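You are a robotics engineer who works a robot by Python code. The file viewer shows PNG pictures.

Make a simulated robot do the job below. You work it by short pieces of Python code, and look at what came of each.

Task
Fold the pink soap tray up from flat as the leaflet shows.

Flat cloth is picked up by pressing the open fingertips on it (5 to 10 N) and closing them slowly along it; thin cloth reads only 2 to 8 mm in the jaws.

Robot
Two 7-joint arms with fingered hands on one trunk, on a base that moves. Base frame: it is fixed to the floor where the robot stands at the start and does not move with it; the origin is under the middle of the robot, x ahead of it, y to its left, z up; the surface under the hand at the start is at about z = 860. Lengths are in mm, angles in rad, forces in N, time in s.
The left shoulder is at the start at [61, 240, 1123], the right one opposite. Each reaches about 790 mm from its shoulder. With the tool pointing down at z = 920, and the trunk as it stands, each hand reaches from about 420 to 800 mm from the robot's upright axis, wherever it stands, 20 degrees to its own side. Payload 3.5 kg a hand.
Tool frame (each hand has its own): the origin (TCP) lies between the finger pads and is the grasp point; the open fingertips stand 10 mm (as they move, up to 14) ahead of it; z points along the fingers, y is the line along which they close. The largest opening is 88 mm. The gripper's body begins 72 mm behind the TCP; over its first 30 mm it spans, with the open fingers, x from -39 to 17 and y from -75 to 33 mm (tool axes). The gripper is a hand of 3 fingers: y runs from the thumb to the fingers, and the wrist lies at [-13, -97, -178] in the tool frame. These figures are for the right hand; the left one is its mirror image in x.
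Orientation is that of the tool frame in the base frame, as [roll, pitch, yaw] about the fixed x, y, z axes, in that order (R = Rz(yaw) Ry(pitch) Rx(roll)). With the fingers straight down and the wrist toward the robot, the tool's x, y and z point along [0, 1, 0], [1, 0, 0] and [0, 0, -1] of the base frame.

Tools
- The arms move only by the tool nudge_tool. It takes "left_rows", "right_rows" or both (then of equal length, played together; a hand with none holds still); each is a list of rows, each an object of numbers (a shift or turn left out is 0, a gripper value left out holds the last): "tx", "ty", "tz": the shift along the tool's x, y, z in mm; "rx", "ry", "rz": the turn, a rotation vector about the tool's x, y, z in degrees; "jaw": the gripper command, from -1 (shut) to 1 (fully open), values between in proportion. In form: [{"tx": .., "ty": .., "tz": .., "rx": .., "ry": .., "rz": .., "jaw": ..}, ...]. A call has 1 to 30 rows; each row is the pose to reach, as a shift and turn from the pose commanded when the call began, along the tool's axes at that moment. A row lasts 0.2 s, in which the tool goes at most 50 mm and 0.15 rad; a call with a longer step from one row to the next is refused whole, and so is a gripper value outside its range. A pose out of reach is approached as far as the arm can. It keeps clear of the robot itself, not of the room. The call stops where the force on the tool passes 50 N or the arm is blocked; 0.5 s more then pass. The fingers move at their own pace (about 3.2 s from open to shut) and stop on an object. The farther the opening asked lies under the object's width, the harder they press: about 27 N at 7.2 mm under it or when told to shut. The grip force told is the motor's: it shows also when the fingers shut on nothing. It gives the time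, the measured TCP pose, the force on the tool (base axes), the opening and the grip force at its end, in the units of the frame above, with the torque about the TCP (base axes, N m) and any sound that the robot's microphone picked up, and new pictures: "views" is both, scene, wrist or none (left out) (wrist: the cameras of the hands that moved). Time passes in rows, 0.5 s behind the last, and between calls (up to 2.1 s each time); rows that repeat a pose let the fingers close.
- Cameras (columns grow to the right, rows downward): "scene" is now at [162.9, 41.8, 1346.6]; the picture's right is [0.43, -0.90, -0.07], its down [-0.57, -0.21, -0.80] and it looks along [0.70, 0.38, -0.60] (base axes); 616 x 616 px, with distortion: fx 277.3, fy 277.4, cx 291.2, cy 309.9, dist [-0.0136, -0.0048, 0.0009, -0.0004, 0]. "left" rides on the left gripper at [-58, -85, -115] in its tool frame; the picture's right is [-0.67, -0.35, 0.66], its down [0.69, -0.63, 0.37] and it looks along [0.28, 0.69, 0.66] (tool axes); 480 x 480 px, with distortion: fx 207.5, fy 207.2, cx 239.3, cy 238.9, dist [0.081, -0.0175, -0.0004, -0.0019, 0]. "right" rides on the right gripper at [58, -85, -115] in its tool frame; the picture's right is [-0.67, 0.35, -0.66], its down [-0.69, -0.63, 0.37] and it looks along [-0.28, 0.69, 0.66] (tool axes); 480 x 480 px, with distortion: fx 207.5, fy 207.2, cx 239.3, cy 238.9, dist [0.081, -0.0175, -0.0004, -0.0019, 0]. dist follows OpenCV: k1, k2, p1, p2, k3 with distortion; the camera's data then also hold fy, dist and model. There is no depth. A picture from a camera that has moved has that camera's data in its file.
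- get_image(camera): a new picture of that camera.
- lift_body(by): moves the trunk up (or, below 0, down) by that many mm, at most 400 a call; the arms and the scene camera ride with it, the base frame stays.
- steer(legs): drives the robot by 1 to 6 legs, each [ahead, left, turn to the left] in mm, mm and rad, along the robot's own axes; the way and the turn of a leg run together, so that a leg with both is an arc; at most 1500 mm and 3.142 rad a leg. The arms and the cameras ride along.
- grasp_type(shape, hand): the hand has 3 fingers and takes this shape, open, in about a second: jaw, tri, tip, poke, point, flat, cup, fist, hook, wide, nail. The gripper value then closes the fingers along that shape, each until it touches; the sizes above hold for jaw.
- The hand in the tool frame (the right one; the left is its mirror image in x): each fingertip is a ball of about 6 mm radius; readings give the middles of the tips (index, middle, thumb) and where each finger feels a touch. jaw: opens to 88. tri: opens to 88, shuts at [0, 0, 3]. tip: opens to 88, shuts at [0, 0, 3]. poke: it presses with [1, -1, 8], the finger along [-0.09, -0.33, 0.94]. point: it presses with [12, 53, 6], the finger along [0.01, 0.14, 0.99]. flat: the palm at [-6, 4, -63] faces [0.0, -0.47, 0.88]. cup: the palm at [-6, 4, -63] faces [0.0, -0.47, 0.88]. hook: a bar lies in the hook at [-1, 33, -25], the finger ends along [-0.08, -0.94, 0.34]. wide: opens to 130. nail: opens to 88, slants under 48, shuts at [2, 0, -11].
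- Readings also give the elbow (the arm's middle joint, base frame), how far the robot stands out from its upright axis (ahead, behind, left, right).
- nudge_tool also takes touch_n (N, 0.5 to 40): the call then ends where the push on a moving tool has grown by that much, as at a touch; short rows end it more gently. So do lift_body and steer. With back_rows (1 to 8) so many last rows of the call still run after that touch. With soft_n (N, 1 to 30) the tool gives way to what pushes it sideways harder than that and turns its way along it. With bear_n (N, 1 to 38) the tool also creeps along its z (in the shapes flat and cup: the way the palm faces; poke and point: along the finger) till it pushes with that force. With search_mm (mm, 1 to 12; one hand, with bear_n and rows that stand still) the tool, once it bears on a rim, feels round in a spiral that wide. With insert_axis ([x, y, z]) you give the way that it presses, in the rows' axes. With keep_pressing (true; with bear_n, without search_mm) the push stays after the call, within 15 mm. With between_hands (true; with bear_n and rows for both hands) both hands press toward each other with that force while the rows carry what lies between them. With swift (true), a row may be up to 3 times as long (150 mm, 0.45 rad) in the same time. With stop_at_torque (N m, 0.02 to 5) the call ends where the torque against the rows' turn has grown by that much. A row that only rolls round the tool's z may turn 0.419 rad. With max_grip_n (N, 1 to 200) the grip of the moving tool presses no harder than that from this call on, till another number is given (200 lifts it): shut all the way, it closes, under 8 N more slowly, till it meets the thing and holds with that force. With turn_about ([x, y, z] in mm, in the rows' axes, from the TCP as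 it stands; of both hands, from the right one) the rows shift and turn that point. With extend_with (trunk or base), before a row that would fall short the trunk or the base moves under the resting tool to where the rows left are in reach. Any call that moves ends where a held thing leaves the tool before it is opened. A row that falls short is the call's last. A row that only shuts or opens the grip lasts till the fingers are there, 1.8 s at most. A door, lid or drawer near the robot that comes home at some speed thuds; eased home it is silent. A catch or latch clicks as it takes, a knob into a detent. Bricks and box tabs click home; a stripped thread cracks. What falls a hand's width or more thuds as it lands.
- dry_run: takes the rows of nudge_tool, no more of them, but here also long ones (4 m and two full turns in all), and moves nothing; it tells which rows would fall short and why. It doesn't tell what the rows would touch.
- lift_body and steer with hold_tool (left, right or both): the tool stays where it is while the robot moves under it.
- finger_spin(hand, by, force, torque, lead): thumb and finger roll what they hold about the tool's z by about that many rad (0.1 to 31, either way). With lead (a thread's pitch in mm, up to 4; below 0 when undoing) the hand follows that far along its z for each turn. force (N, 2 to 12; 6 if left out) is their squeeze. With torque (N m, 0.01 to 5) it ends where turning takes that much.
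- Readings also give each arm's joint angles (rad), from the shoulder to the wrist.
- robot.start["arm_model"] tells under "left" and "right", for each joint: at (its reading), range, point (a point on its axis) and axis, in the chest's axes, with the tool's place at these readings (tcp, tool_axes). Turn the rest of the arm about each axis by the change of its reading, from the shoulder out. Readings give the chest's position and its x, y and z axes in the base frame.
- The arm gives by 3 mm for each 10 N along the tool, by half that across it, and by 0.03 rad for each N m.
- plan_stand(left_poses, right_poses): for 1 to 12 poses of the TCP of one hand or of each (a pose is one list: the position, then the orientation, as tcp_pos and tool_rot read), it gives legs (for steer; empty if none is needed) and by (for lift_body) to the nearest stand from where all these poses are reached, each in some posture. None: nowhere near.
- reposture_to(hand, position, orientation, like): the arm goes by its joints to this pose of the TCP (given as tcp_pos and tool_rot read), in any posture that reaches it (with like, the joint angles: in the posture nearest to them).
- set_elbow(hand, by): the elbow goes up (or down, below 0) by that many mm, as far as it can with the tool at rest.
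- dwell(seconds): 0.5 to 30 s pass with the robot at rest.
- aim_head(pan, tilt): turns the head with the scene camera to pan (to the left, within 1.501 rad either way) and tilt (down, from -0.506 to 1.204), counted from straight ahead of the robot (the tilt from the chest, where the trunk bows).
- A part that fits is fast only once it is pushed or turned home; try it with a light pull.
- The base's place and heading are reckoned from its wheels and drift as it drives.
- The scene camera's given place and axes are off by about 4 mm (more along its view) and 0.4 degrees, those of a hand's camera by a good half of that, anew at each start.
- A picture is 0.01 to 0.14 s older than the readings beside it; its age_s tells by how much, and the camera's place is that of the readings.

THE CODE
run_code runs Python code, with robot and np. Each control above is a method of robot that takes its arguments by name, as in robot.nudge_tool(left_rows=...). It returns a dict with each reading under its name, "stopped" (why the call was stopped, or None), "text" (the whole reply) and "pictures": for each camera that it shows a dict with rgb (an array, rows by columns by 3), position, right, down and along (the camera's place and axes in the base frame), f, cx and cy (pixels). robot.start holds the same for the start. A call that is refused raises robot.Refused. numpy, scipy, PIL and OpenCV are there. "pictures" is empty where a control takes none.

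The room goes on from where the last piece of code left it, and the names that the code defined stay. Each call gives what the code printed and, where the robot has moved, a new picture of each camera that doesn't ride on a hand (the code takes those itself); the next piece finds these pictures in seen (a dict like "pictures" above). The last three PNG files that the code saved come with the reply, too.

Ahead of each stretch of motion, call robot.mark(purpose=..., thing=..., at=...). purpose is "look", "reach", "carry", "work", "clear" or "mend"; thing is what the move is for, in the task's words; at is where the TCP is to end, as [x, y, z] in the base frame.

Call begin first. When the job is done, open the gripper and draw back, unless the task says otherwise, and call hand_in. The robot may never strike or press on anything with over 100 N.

Request:
begin()

```text
The code runs in /workdir/runs/start0.
t: 0.0
left_tcp_pos: [403.8, 390.0, 1172.7]
left_tool_rot: [3.14, 0.004, 1.574]
left_force: [0.2, -0.9, -0.5]
left_torque: [0.0, 0.02, -0.04]
left_grip_width: 87.7
left_grasp_force: 0.1
left_shape: jaw
left_fingertips: [[-5.2, 49.4, 1.9], [9.0, 50.3, 3.7], [-0.3, -50.1, 1.3]]
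left_joint angles: [0.112, 1.77, 0.742, 1.983, 2.299, -1.876, 1.168]
left_elbow: [97.1, 529.5, 1198.9]
right_tcp_pos: [403.3, -40.0, 1178.5]
right_tool_rot: [-3.14, 0.002, 1.572]
right_force: [0.2, -0.3, -0.3]
right_torque: [0.01, -0.02, 0.03]
right_grip_width: 87.7
right_grasp_force: 0.0
right_shape: jaw
right_fingertips: [[4.9, 49.1, 2.4], [-9.0, 49.4, 3.4], [0.5, -50.7, 1.1]]
right_joint angles: [2.37, 0.998, -1.363, 2.058, -2.061, 1.874, -2.152]
right_elbow: [278.4, -341.3, 1347.5]
trunk travel left (down, up): [-206.0, 248.0]
robot x, y, heading: [-0.4, -1.1, -0.0]
stands out: [467.0, 230.0, 601.0, 395.0]
chest position: [21.1, 0.7, 1127.4]
chest axes: [[0.9862, -0.0002, -0.1653], [0.0, 1.0, -0.0012], [0.1653, 0.0012, 0.9862]]
head pan, tilt: [0.452, 0.497]
at 0 s; pictures: scene
```

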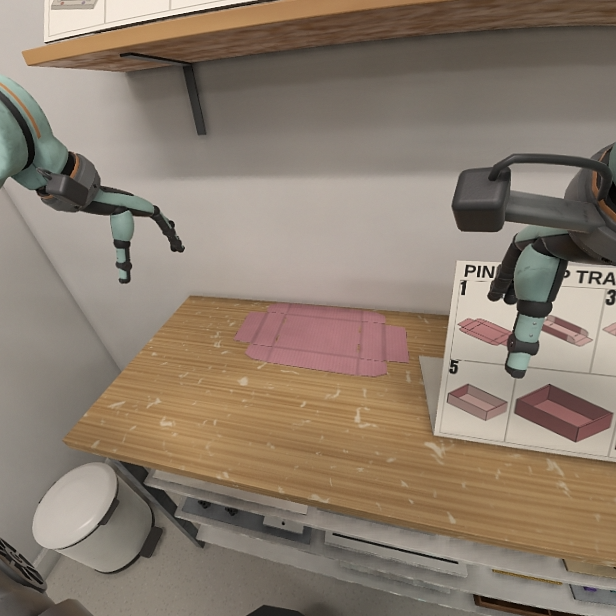

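```python
from PIL import Image
import cv2, json
print(robot.start.keys())
def save(p,name,scale=1,crop=None):
    im=Image.fromarray(np.array(p['rgb']).astype(np.uint8))
    if crop: im=im.crop(crop)
    if scale!=1: im=im.resize((int(im.width*scale),int(im.height*scale)),Image.LANCZOS)
    im.save(name)
P={}
for c in ['scene','left','right']:
    r=robot.get_image(camera=c); P[c]=r['pictures'][c]
    print({k:v for k,v in P[c].items() if k!='rgb'})
save(P['scene'],'s.png',2)
save(P['left'],'l.png',2)
save(P['right'],'r.png',2)
print(robot.start['arm_model'])
```

```text
dict_keys(['stopped', 'text', 't', 'left_tcp_pos', 'left_tool_rot', 'left_force', 'left_torque', 'left_grip_width', 'left_grasp_force', 'left_shape', 'left_fingertips', 'left_joint angles', 'left_elbow', 'right_tcp_pos', 'right_tool_rot', 'right_force', 'right_torque', 'right_grip_width', 'right_grasp_force', 'right_shape', 'right_fingertips', 'right_joint angles', 'right_elbow', 'trunk travel left (down, up)', 'robot x, y, heading', 'stands out', 'chest position', 'chest axes', 'head pan, tilt', 'pictures', 'arm_model'])
{'position': array([ 162.9,   41.8, 1346.6]), 'right': array([ 0.4302, -0.9   , -0.071 ]), 'down': array([-0.5693, -0.2094, -0.7951]), 'along': array([ 0.7007,  0.3824, -0.6024]), 'f': 277.3, 'cx': 291.2, 'cy': 309.9, 'fy': 277.4, 'dist': array([-0.0136, -0.0048,  0.0009, -0.0004,  0.    ]), 'model': 'radial', 'age_s': 0.035}
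{'position': array([ 319.3,  333.1, 1285.2]), 'right': array([-0.3468, -0.6724, -0.654 ]), 'down': array([-0.6308,  0.6832, -0.3679]), 'along': array([ 0.6942,  0.285 , -0.661 ]), 'f': 207.5, 'cx': 239.3, 'cy': 238.9, 'fy': 207.2, 'dist': array([ 0.081 , -0.0175, -0.0004, -0.0019,  0.    ]), 'model': 'radial', 'age_s': 0.027}
{'position': array([ 316.7,   18.3, 1292.2]), 'right': array([ 0.351 , -0.6698,  0.6543]), 'down': array([-0.6293, -0.6862, -0.3648]), 'along': array([ 0.6933, -0.2838, -0.6624]), 'f': 207.5, 'cx': 239.3, 'cy': 238.9, 'fy': 207.2, 'dist': array([ 0.081 , -0.0175, -0.0004, -0.0019,  0.    ]), 'model': 'radial', 'age_s': 0.035}
{'left': {'at': [0.11118, 1.77029, 0.74124, 1.98269, 2.2979, -1.8764, 1.1671], 'range': [[-1.15192, 2.96706], [-0.40143, 2.56563], [-2.56563, 2.56563], [0.03491, 2.51327], [-2.86234, 2.86234], [-2.86234, 2.86234], [-3.00197, 3.00197]], 'point': [[37.0, 171.6, 1.1], [39.2, 239.0, 1.3], [40.2, 327.5, 19.3], [61.3, 529.5, 82.8], [123.9, 504.5, 151.1], [240.0, 400.2, 266.9], [280.0, 400.3, 229.2]], 'axis': [[0.0009, -0.955, -0.2967], [0.9936, -0.0327, 0.1085], [-0.0105, -0.9798, -0.1999], [0.7541, 0.1236, -0.645], [-0.5976, 0.5366, -0.5958], [-0.9092, -0.3428, -0.2363], [-0.7275, -0.0025, 0.6861]], 'slides': [False, False, False, False, False, False, False], 'tcp': [365.4, 387.9, 107.9], 'tool_axes': [[-0.003, 1.0, 0.0004], [0.9858, 0.0029, 0.1681], [0.1681, 0.0009, -0.9858]]}, 'right': {'at': [2.37051, 0.99815, -1.36363, 2.05809, -2.06123, 1.87431, -2.15251], 'range': [[-1.15192, 2.96706], [-0.40143, 2.56563], [-2.56563, 2.56563], [0.03491, 2.51327], [-2.86234, 2.86234], [-2.86234, 2.86234], [-3.00197, 3.00197]], 'point': [[37.1, -174.4, 0.6], [50.9, -231.7, 33.3], [99.0, -272.6, 97.9], [219.5, -342.2, 258.8], [237.6, -250.3, 279.3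], [239.0, -55.9, 274.0], [278.9, -55.8, 236.1]], 'axis': [[-0.0005, -0.9557, 0.2944], [0.7189, -0.205, -0.6642], [0.5322, -0.4525, 0.7156], [-0.7955, 0.0221, 0.6056], [0.0069, 0.9996, -0.0274], [-0.135, 0.4775, -0.8682], [0.726, 0.0023, -0.6877]], 'slides': [False, False, False, False, False, False, False], 'tcp': [364.0, -42.8, 114.7], 'tool_axes': [[-0.0011, 1.0, 0.0021], [0.9862, 0.0007, 0.1659], [0.1659, 0.0023, -0.9862]]}}
at 0 s; pictures: s.png, l.png, r.png
```

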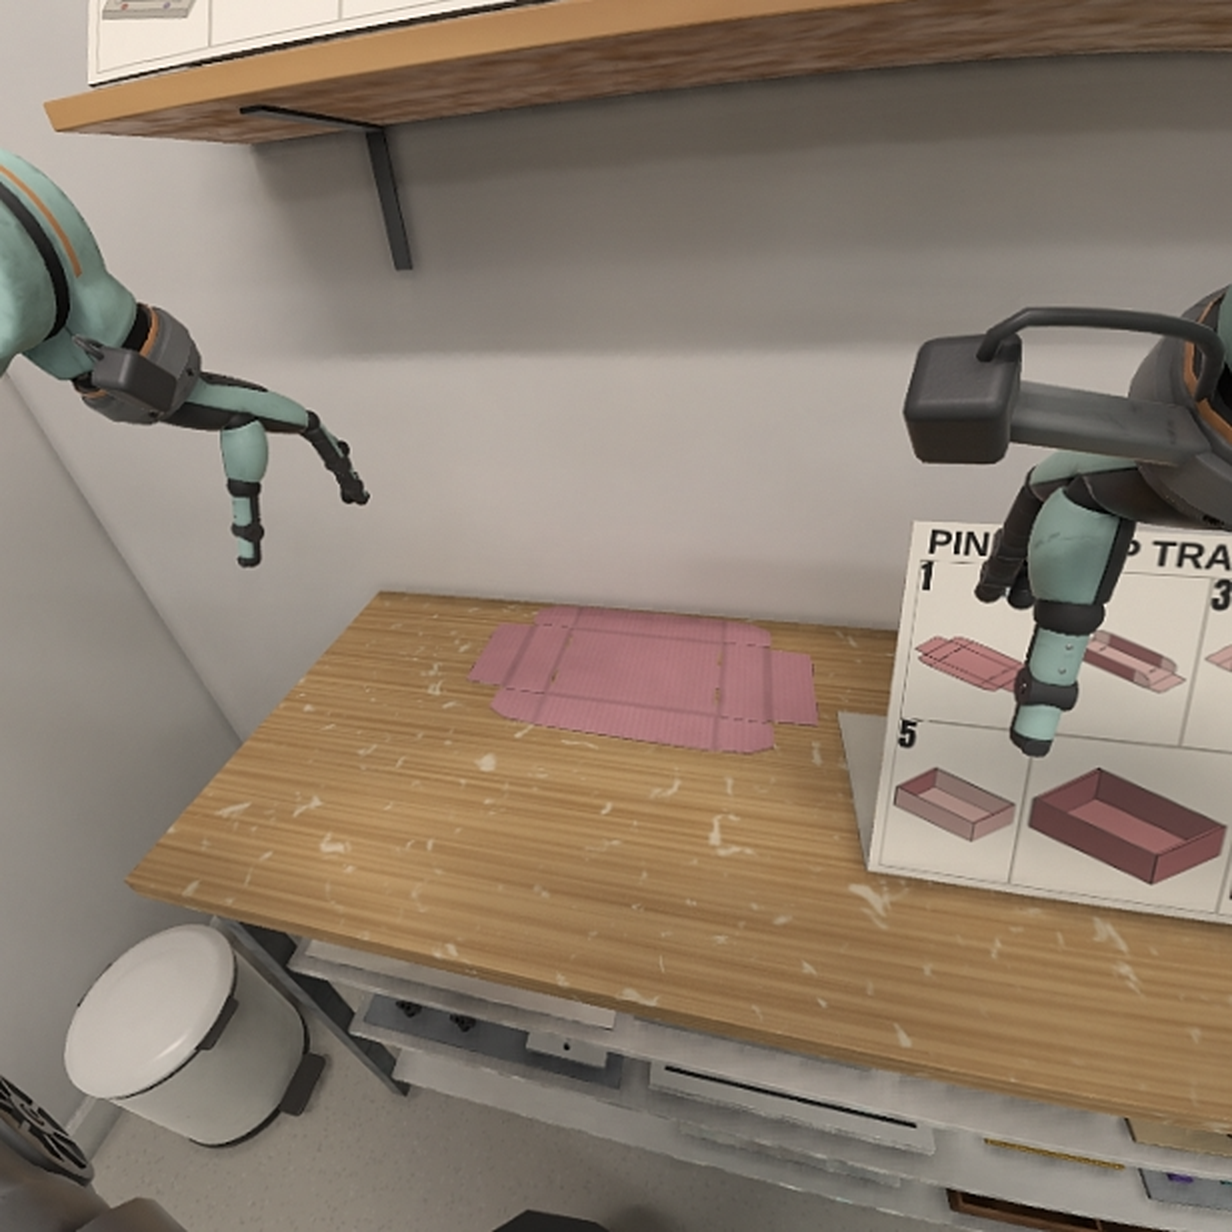

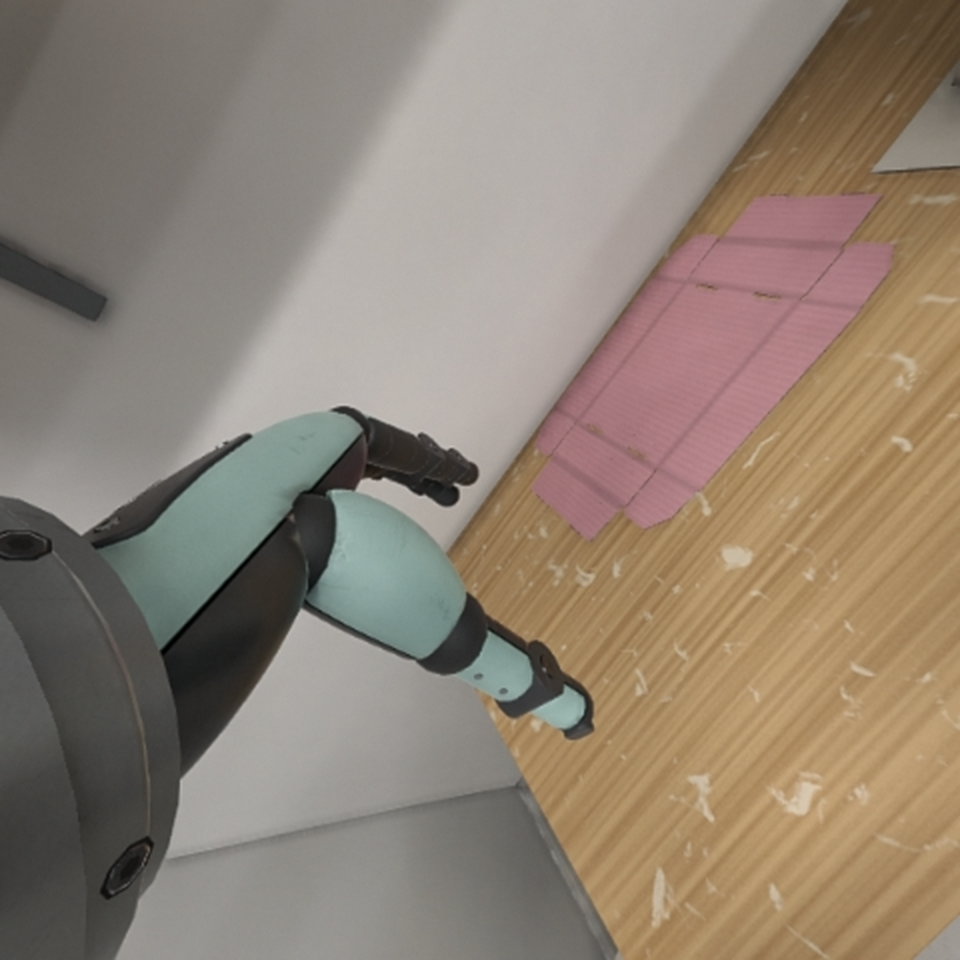

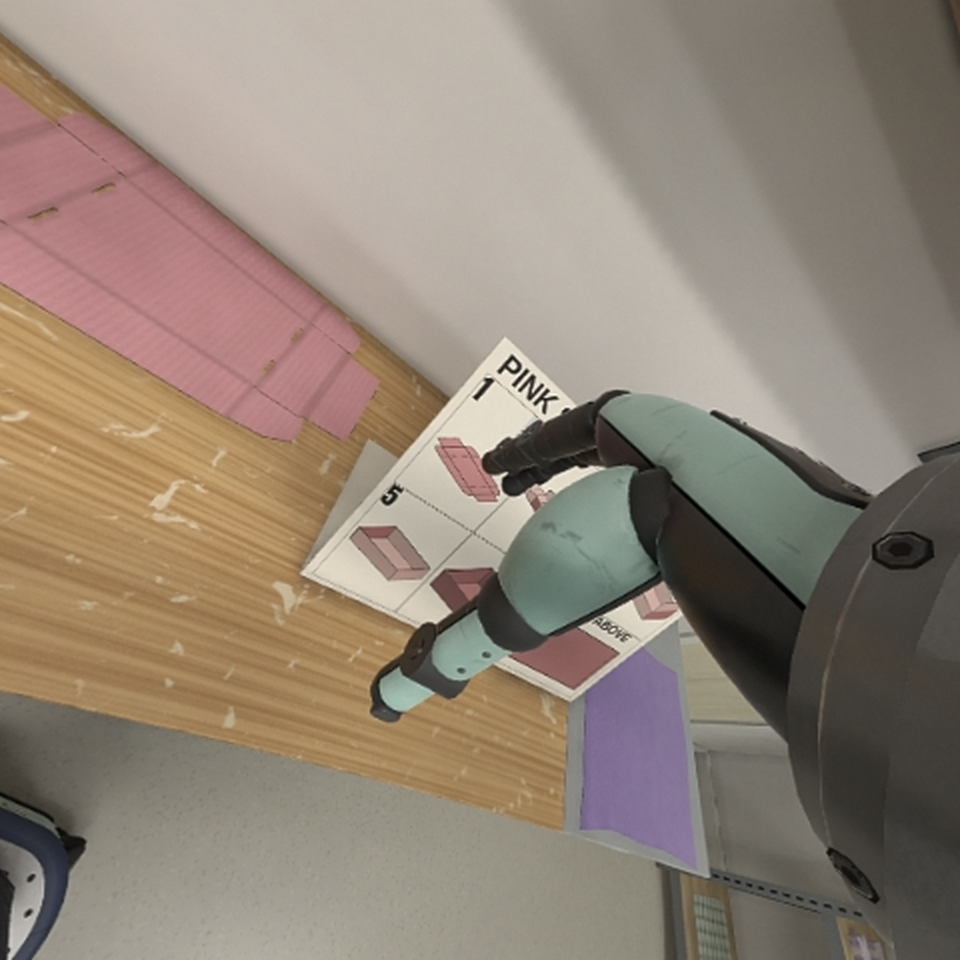

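```python
from scipy.spatial.transform import Rotation as Rot
def K(p): return np.array([[p['f'],0,p['cx']],[0,p.get('fy',p['f']),p['cy']],[0,0,1.]])
def Rc(p): return np.array([p['right'],p['down'],p['along']],float)
def proj(p,X):
    X=np.atleast_2d(np.array(X,float)); c=(X-np.array(p['position']))@Rc(p).T
    x=c[:,0]/c[:,2]; y=c[:,1]/c[:,2]
    k1,k2,p1,p2,k3=p['dist']; r2=x*x+y*y; rad=1+k1*r2+k2*r2**2+k3*r2**3
    xd=x*rad+2*p1*x*y+p2*(r2+2*x*x); yd=y*rad+p1*(r2+2*y*y)+2*p2*x*y
    out=np.stack([p['f']*xd+p['cx'],p['fy']*yd+p['cy']],1)
    out[(c[:,2]<=1)|(r2>4)]=-1e4
    return out
def ray(p,uv):
    uv=np.array(uv,float).reshape(-1,1,2)
    n=cv2.undistortPointsIter(uv,K(p),np.array(p['dist'],float),None,None,(3,100,1e-9)).reshape(-1,2)
    d=np.c_[n,np.ones(len(n))]@Rc(p)
    return d/np.linalg.norm(d,axis=1)[:,None]
def onz(p,uv,z):
    d=ray(p,uv); o=np.array(p['position']); return o+d*((z-o[2])/d[:,2])[:,None]
def tri(obs):
    A=np.zeros((3,3));b=np.zeros(3)
    for p,uv in obs:
        d=ray(p,uv)[0];o=np.array(p['position']);M=np.eye(3)-np.outer(d,d);A+=M;b+=M@o
    X=np.linalg.solve(A,b)
    return X,[np.round(proj(p,X)[0]-uv,1) for p,uv in obs]
def top(p,x0,x1,y0,y1,z,s=2,grid=50):
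    xs=x1-np.arange(int((x1-x0)*s))/s; ys=y1-np.arange(int((y1-y0)*s))/s
    X,Y=np.meshgrid(xs,ys,indexing='ij')
    uv=proj(p,np.c_[X.ravel(),Y.ravel(),np.full(X.size,z)]).astype(np.float32)
    im=cv2.remap(np.array(p['rgb']).astype(np.uint8),uv[:,0].reshape(X.shape),uv[:,1].reshape(X.shape),cv2.INTER_CUBIC)
    if grid:
        for x in range(int(np.ceil(x0/grid)*grid),int(x1),grid):
            r=int((x1-x)*s); cv2.line(im,(0,r),(12,r),(0,0,255),1); cv2.putText(im,str(x),(14,r+4),0,0.4,(0,0,255),1)
            for y in range(int(np.ceil(y0/grid)*grid),int(y1),grid):
                cv2.circle(im,(int((y1-y)*s),r),1,(0,0,255),-1)
        for y in range(int(np.ceil(y0/grid)*grid),int(y1),grid):
            c=int((y1-y)*s); cv2.line(im,(c,0),(c,12),(0,0,255),1); cv2.putText(im,str(y),(c-12,24),0,0.4,(0,0,255),1)
    return im
Image.fromarray(top(P['scene'],300,1050,-400,800,860,1)).save('t.png')
save(P['scene'],'s.png',6,(220,280,430,400))
save(P['scene'],'l.png',6,(425,250,616,470))
```

```text
at 0 s; pictures: t.png, s.png, l.png
```

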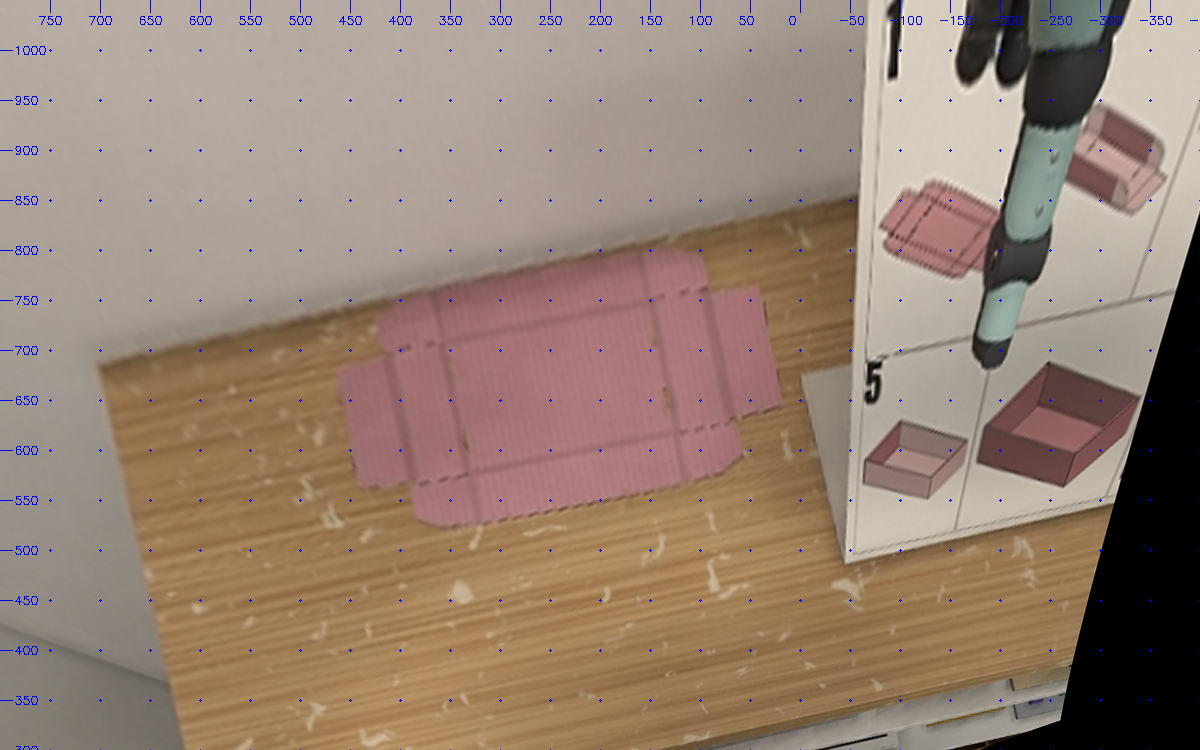

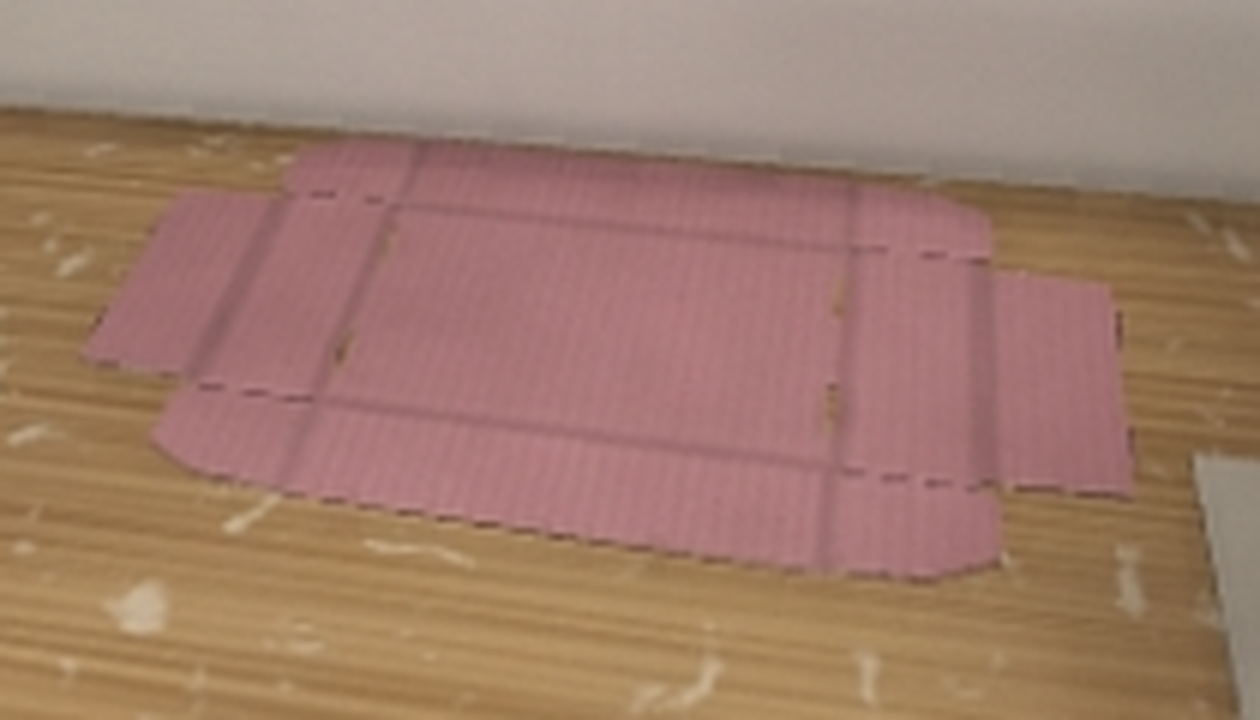

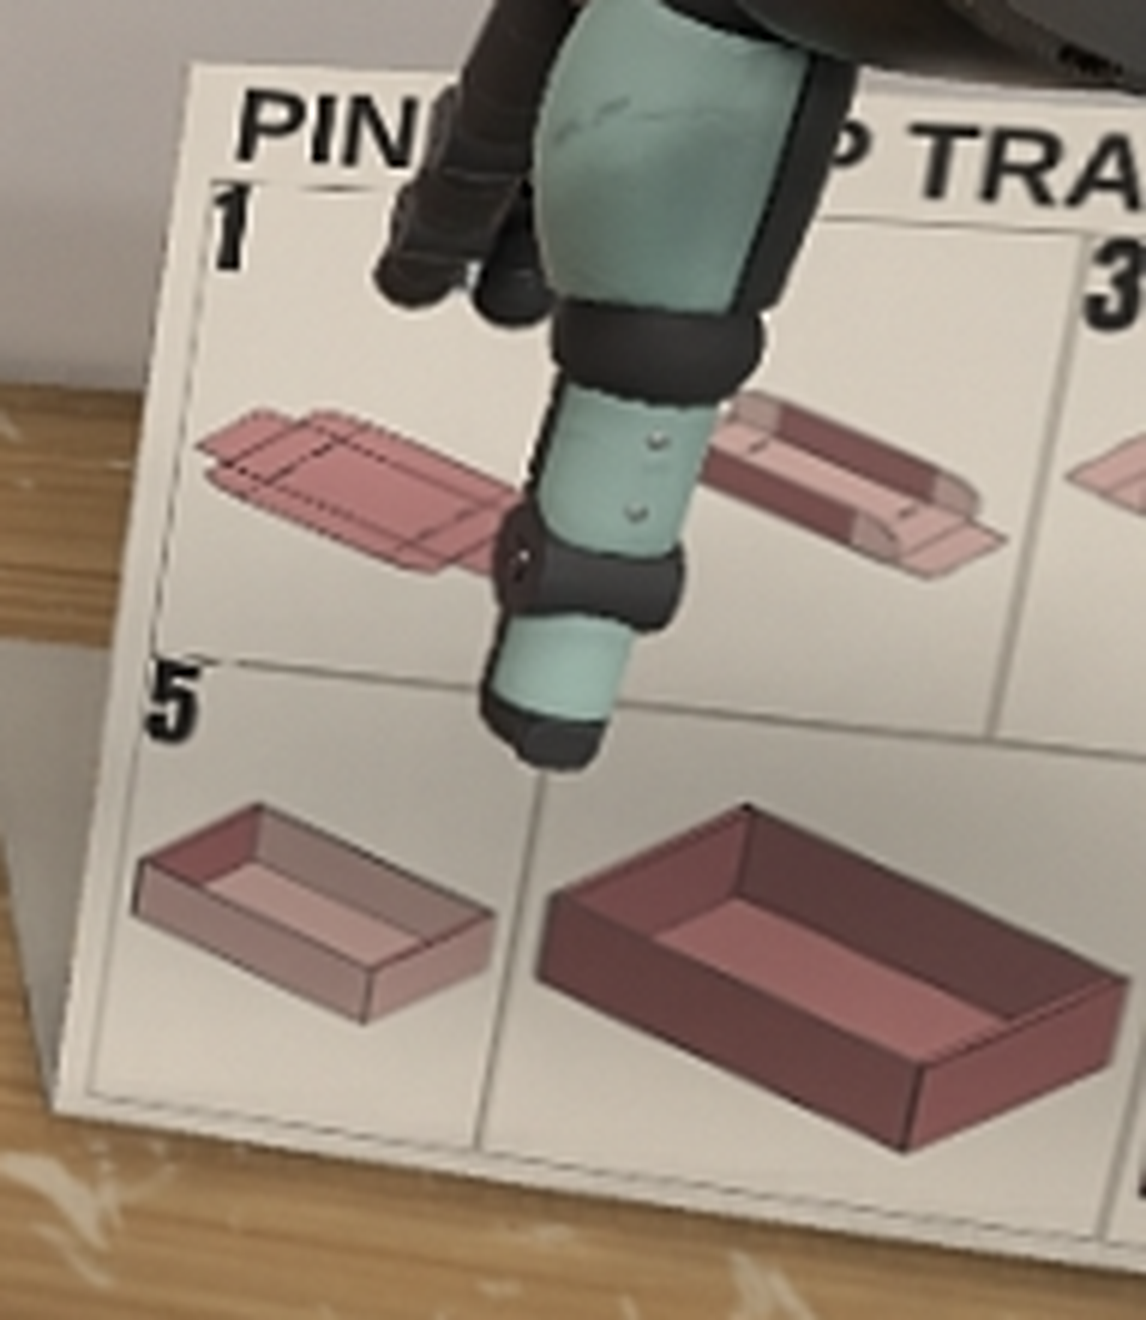

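```python
def avgpic(c,n=6):
    ps=[robot.get_image(camera=c)['pictures'][c] for i in range(n)]
    p=dict(ps[-1]); p['rgb']=np.mean([np.array(q['rgb'],float) for q in ps],0).round().astype(np.uint8); return p
P0={c:avgpic(c) for c in ['scene','left','right']}
for c,n in zip(['scene','left','right'],['s','l','r']):
    Image.fromarray(top(P0[c],490,840,-30,500,860,2.5)).save(n+'.png')
print(robot.get_image(camera='scene')['text'])
```

```text
taken
at 0 s; pictures: s.png, l.png, r.png
```

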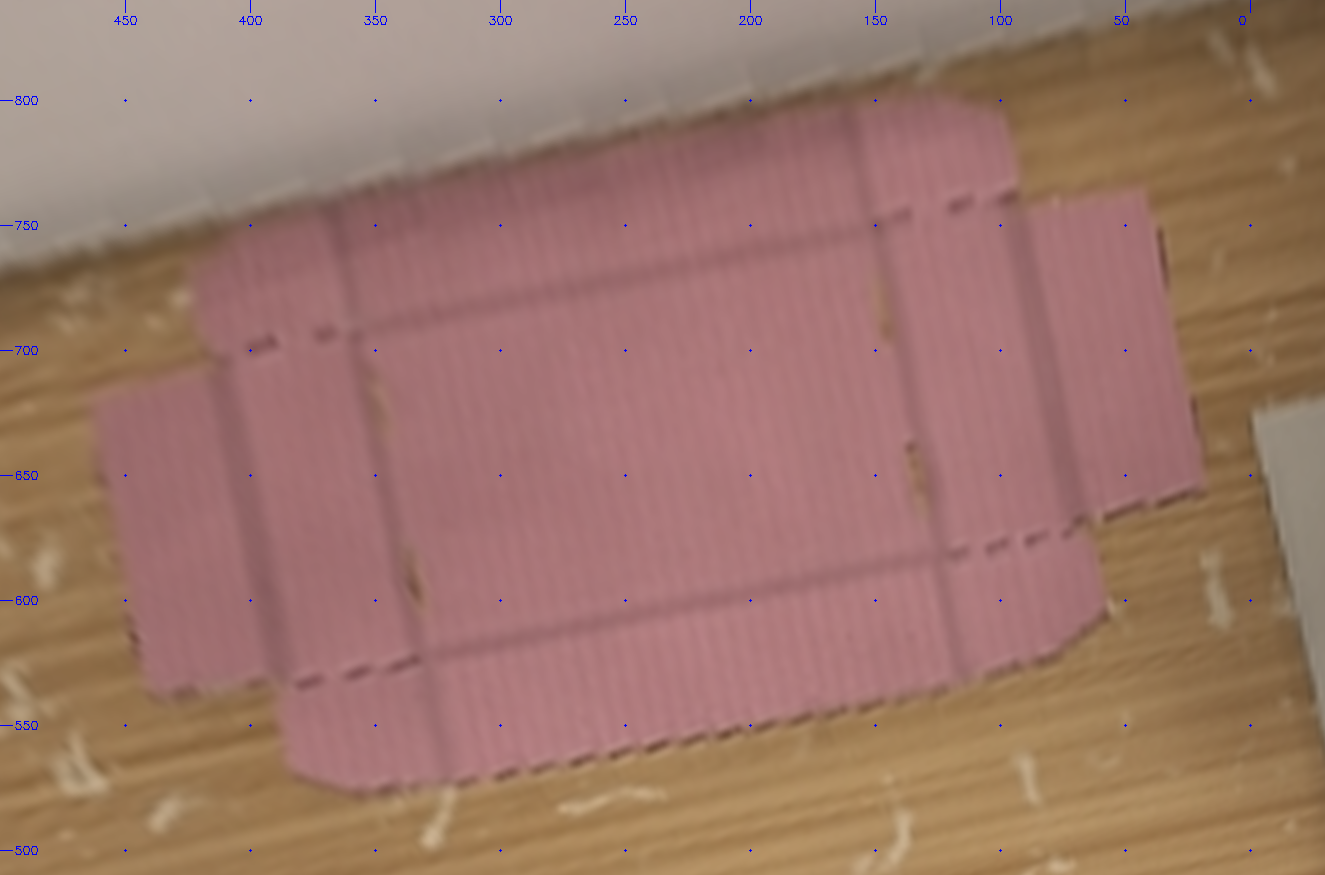

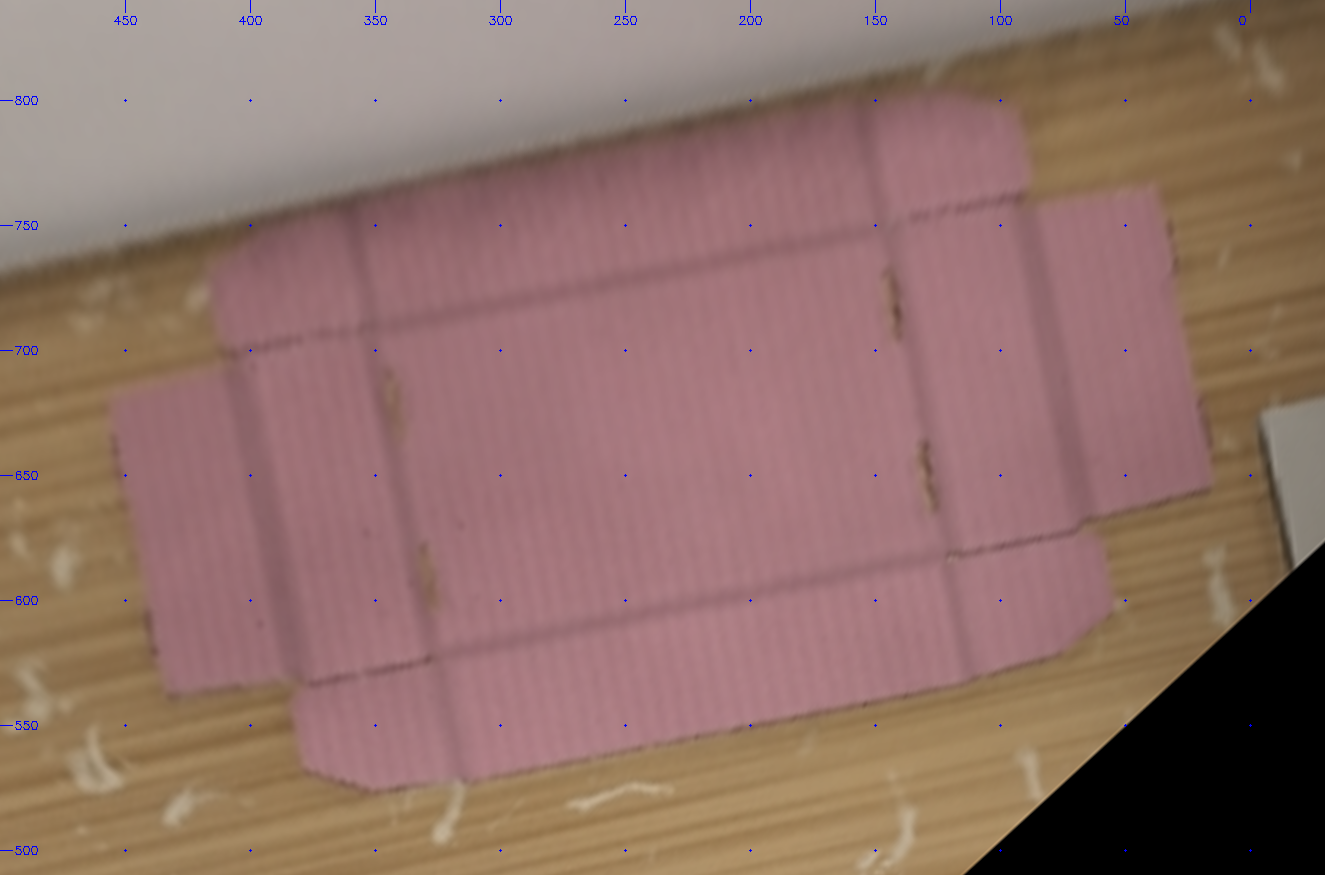

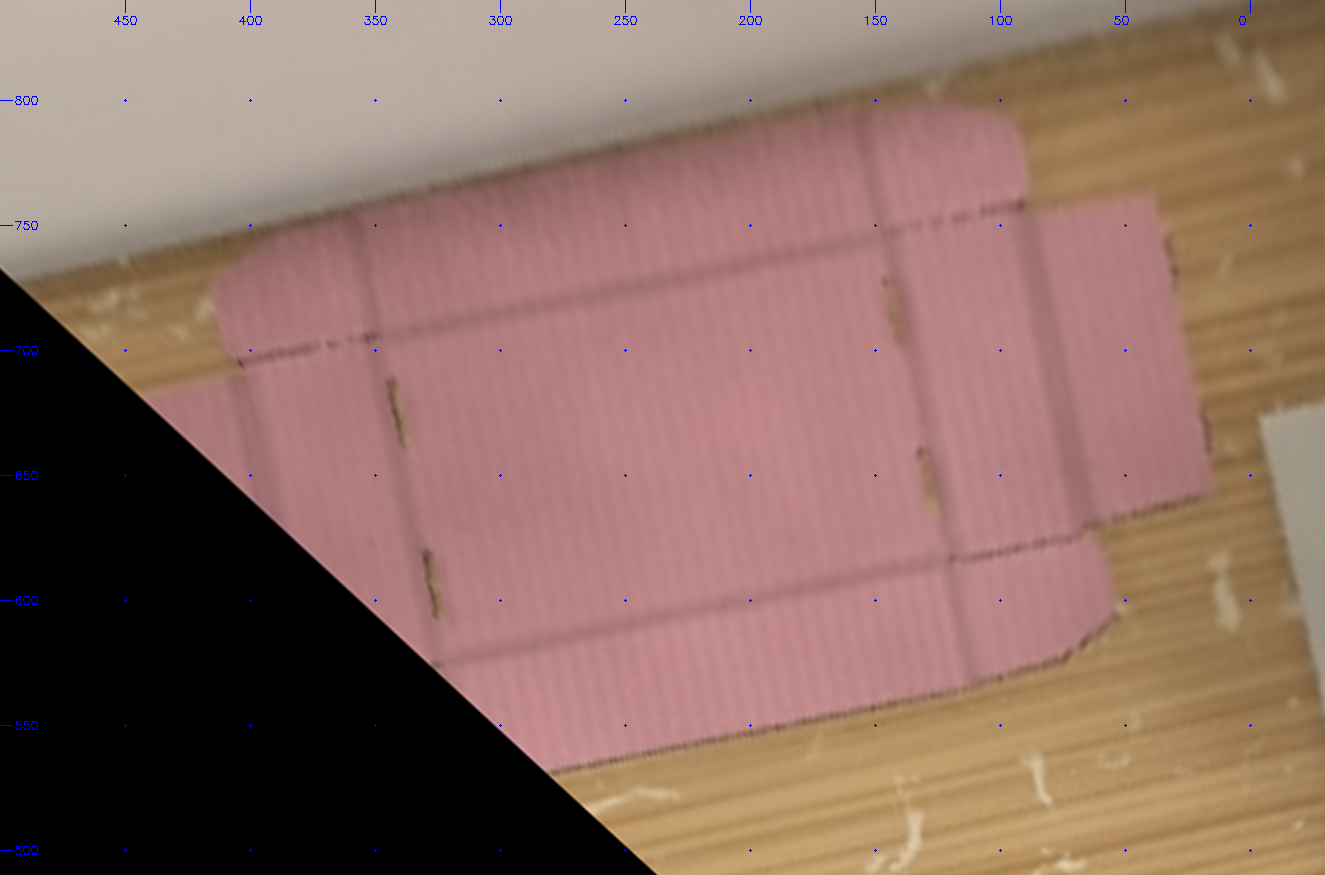

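```python
robot.mark(purpose='look',thing='leaflet',at=robot.start['right_tcp_pos'])
r=robot.aim_head(pan=-0.45,tilt=0.45)
print(r['text'])
PL=avgpic('scene')
save(PL,'s.png',4,(150,170,500,450))
```

```text
t: 1.6
left_tcp_pos: [403.5, 390.4, 1172.9]
left_tool_rot: [3.14, 0.005, 1.574]
left_force: [0.0, -0.6, 1.0]
left_torque: [0.0, 0.01, 0.03]
left_grip_width: 87.7
left_grasp_force: 0.0
left_shape: jaw
left_fingertips: [[-5.2, 49.4, 1.9], [9.0, 50.3, 3.7], [-0.3, -50.1, 1.3]]
left_joint angles: [0.112, 1.77, 0.744, 1.981, 2.3, -1.88, 1.168]
left_elbow: [97.1, 529.5, 1198.9]
right_tcp_pos: [403.5, -39.7, 1178.7]
right_tool_rot: [-3.138, 0.004, 1.572]
right_force: [0.5, -1.0, 0.3]
right_torque: [0.0, -0.02, -0.04]
right_grip_width: 87.8
right_grasp_force: 0.0
right_shape: jaw
right_fingertips: [[4.9, 49.1, 2.4], [-9.0, 49.4, 3.4], [0.5, -50.7, 1.1]]
right_joint angles: [2.372, 0.997, -1.365, 2.056, -2.059, 1.874, -2.155]
right_elbow: [281.2, -343.0, 1347.5]
trunk travel left (down, up): [-206.0, 248.0]
robot x, y, heading: [-0.4, -1.1, -0.0]
stands out: [467.0, 230.0, 601.0, 394.0]
chest position: [21.1, 0.7, 1127.4]
chest axes: [[0.9862, -0.0002, -0.1653], [0.0, 1.0, -0.0012], [0.1653, 0.0012, 0.9862]]
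head pan, tilt: [-0.45, 0.449]
at 2 s; pictures: scene, s.png
```

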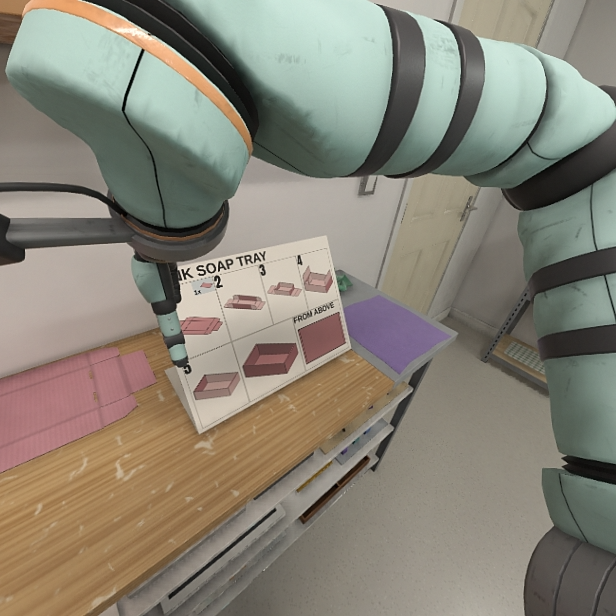

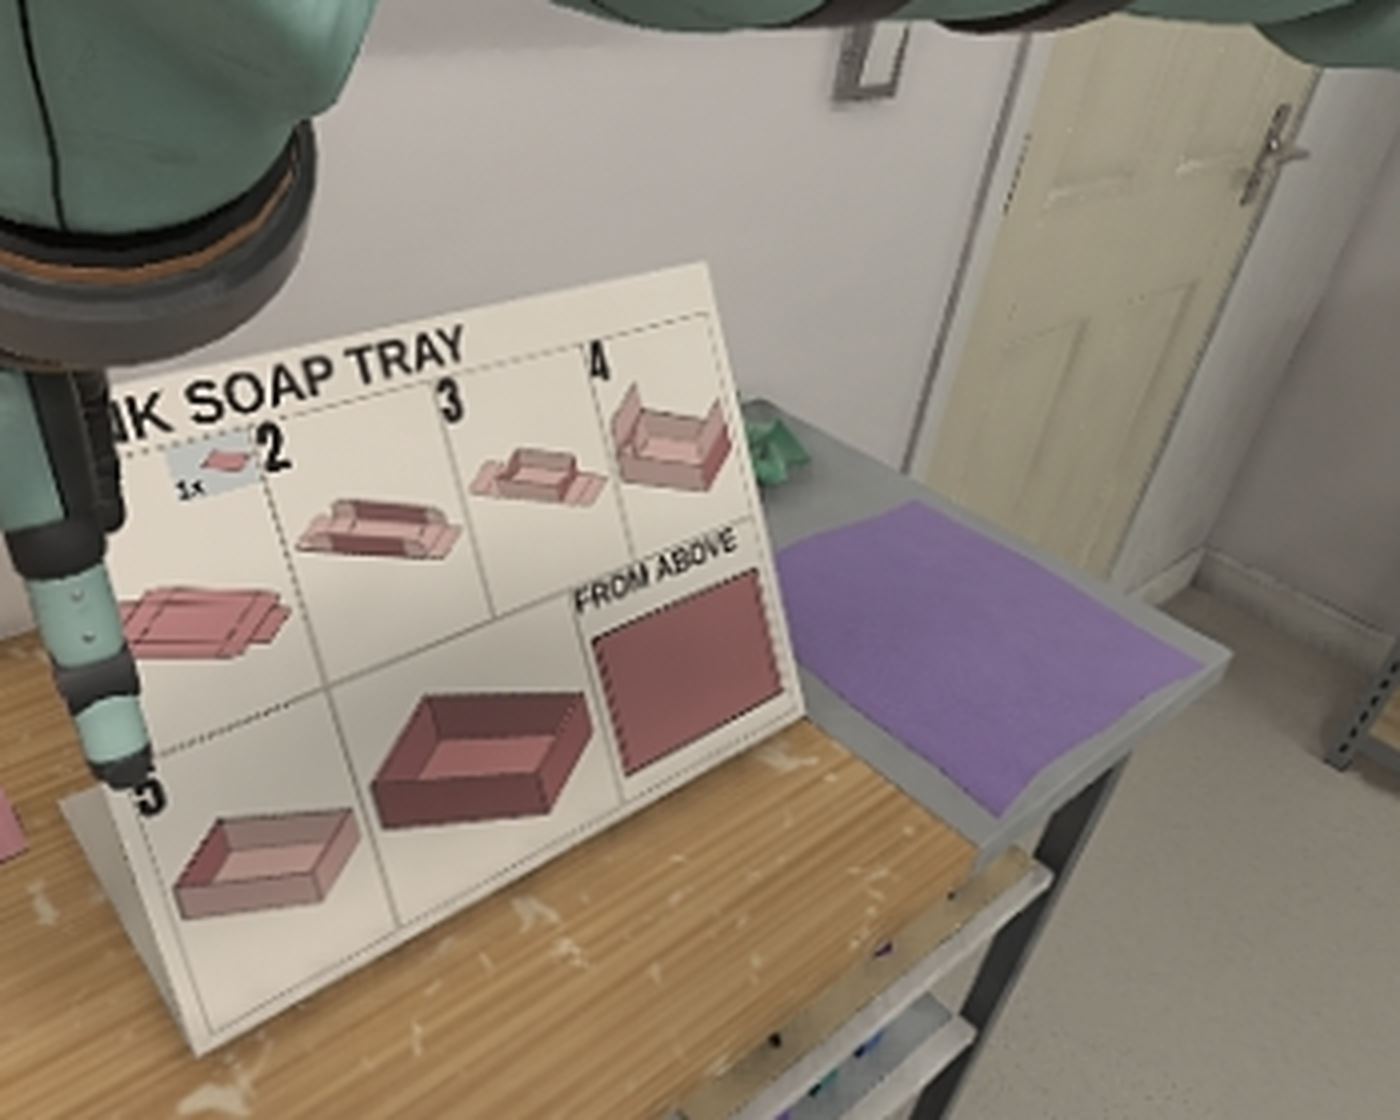

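```python
np.set_printoptions(precision=1,suppress=True,linewidth=160)
S=P0['scene'];L=P0['left'];Rr=P0['right']
pts=onz(S,[(64,440.5),(190,296),(616,561),(300,491),(447,315)],860); print(pts)
e=pts[4]-pts[1]; print('back ang',np.degrees(np.arctan2(e[0],-e[1])))
e=pts[2]-pts[0]; print('front ang',np.degrees(np.arctan2(e[0],-e[1])))
TH=np.radians(12.6)
U=np.array([np.cos(TH),np.sin(TH),0]);V=np.array([-np.sin(TH),np.cos(TH),0]);Z=np.array([0,0,1.])
B=np.array([U,V,Z]).T
uv=lambda X: np.array(X)@B
print('bench',uv(pts))
print('floor corner',uv(onz(L,[(261,392),(308,479)],0)), uv(onz(S,[(38,562),(50,550)],0)))
print('wall corner',tri([(L,(261,392)),(S,(120,372))]))
for px in [(5,190),(120,372)]:
    d=ray(S,px)[0]; o=S['position']; t=(822-o@U)/(d@U); print('corner on back wall',uv(o+t*d))
for px in [(90,429),(261,392)]:
    d=ray(L,px)[0]; o=L['position']; t=(822-o@U)/(d@U); print('corner on back wall L',uv(o+t*d))
print('bin',uv(onz(S,[(105,572),(145,557),(160,530)],0)))
print('base front',[ (z,onz(S,[(270,607)],z)) for z in (200,300,400)])
X,e=tri([(S,(456.5,261)),(Rr,(252.5,169))]); print('leaflet top-left',uv(X),e)
print('leaflet foot',uv(onz(S,[(434,435),(419.5,356.5)],860)))
# shelf
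for px in [(202,134),(190,63),(125,72)]:
    d=ray(S,px)[0]; o=S['position']; t=(822-o@U)/(d@U); print('bracket on wall',uv(o+t*d))
print('shelf front',uv(onz(S,[(29,66),(300,38)],1480)))
print('blank c',uv([663.5,236,860]))
save(L,'l.png',8,(160,180,320,390)); save(Rr,'r.png',8,(170,180,330,380)); save(S,'s.png',8,(90,170,200,295))
```

```text
[[ 200.5  585.4  860. ]
 [ 681.8  696.6  860. ]
 [ 393.4 -273.9  860. ]
 [ 310.2  135.2  860. ]
 [ 854.2  -54.4  860. ]]
back ang 12.927042222064918
front ang 12.649214340374282
bench [[ 323.4  527.5  860. ]
 [ 817.4  531.1  860. ]
 [ 324.2 -353.1  860. ]
 [ 332.2   64.2  860. ]
 [ 821.8 -239.4  860. ]]
floor corner [[ 848.4 1087.8    0. ]
 [ 470.2 1086.     0. ]] [[ 156.5 1123.     0. ]
 [ 200.4 1107.3    0. ]]
wall corner (array([399.7, 673.4, 818.4]), [array([ 0.8, 12.1]), array([ 8.1, -3.9])])
corner on back wall [ 822.  1058.9 1204.6]
corner on back wall [ 822.  1073.6  369.6]
corner on back wall L [ 822.  1047.4  930.6]
corner on back wall L [ 822.  1040.5   73. ]
bin [[199.  831.7   0. ]
 [274.8 706.8   0. ]
 [365.3 698.9   0. ]]
base front [(200, array([[198.1, 216.5, 200. ]])), (300, array([[195. , 201.3, 300. ]])), (400, array([[191.9, 186. , 400. ]]))]
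leaflet top-left [ 602.  -146.6 1129.4] [array([1.1, 0.4]), array([-0.5, -0.9])]
leaflet foot [[ 465.1 -150.7  860. ]
 [ 655.  -149.5  860. ]]
bracket on wall [ 822.   360.8 1304.1]
bracket on wall [ 822.   353.1 1424.2]
bracket on wall [ 822.   505.7 1425.6]
shelf front [[ 908.1  848.1 1480. ]
 [1127.1  192.5 1480. ]]
blank c [699.   85.6 860. ]
at 2 s; pictures: l.png, r.png, s.png
```

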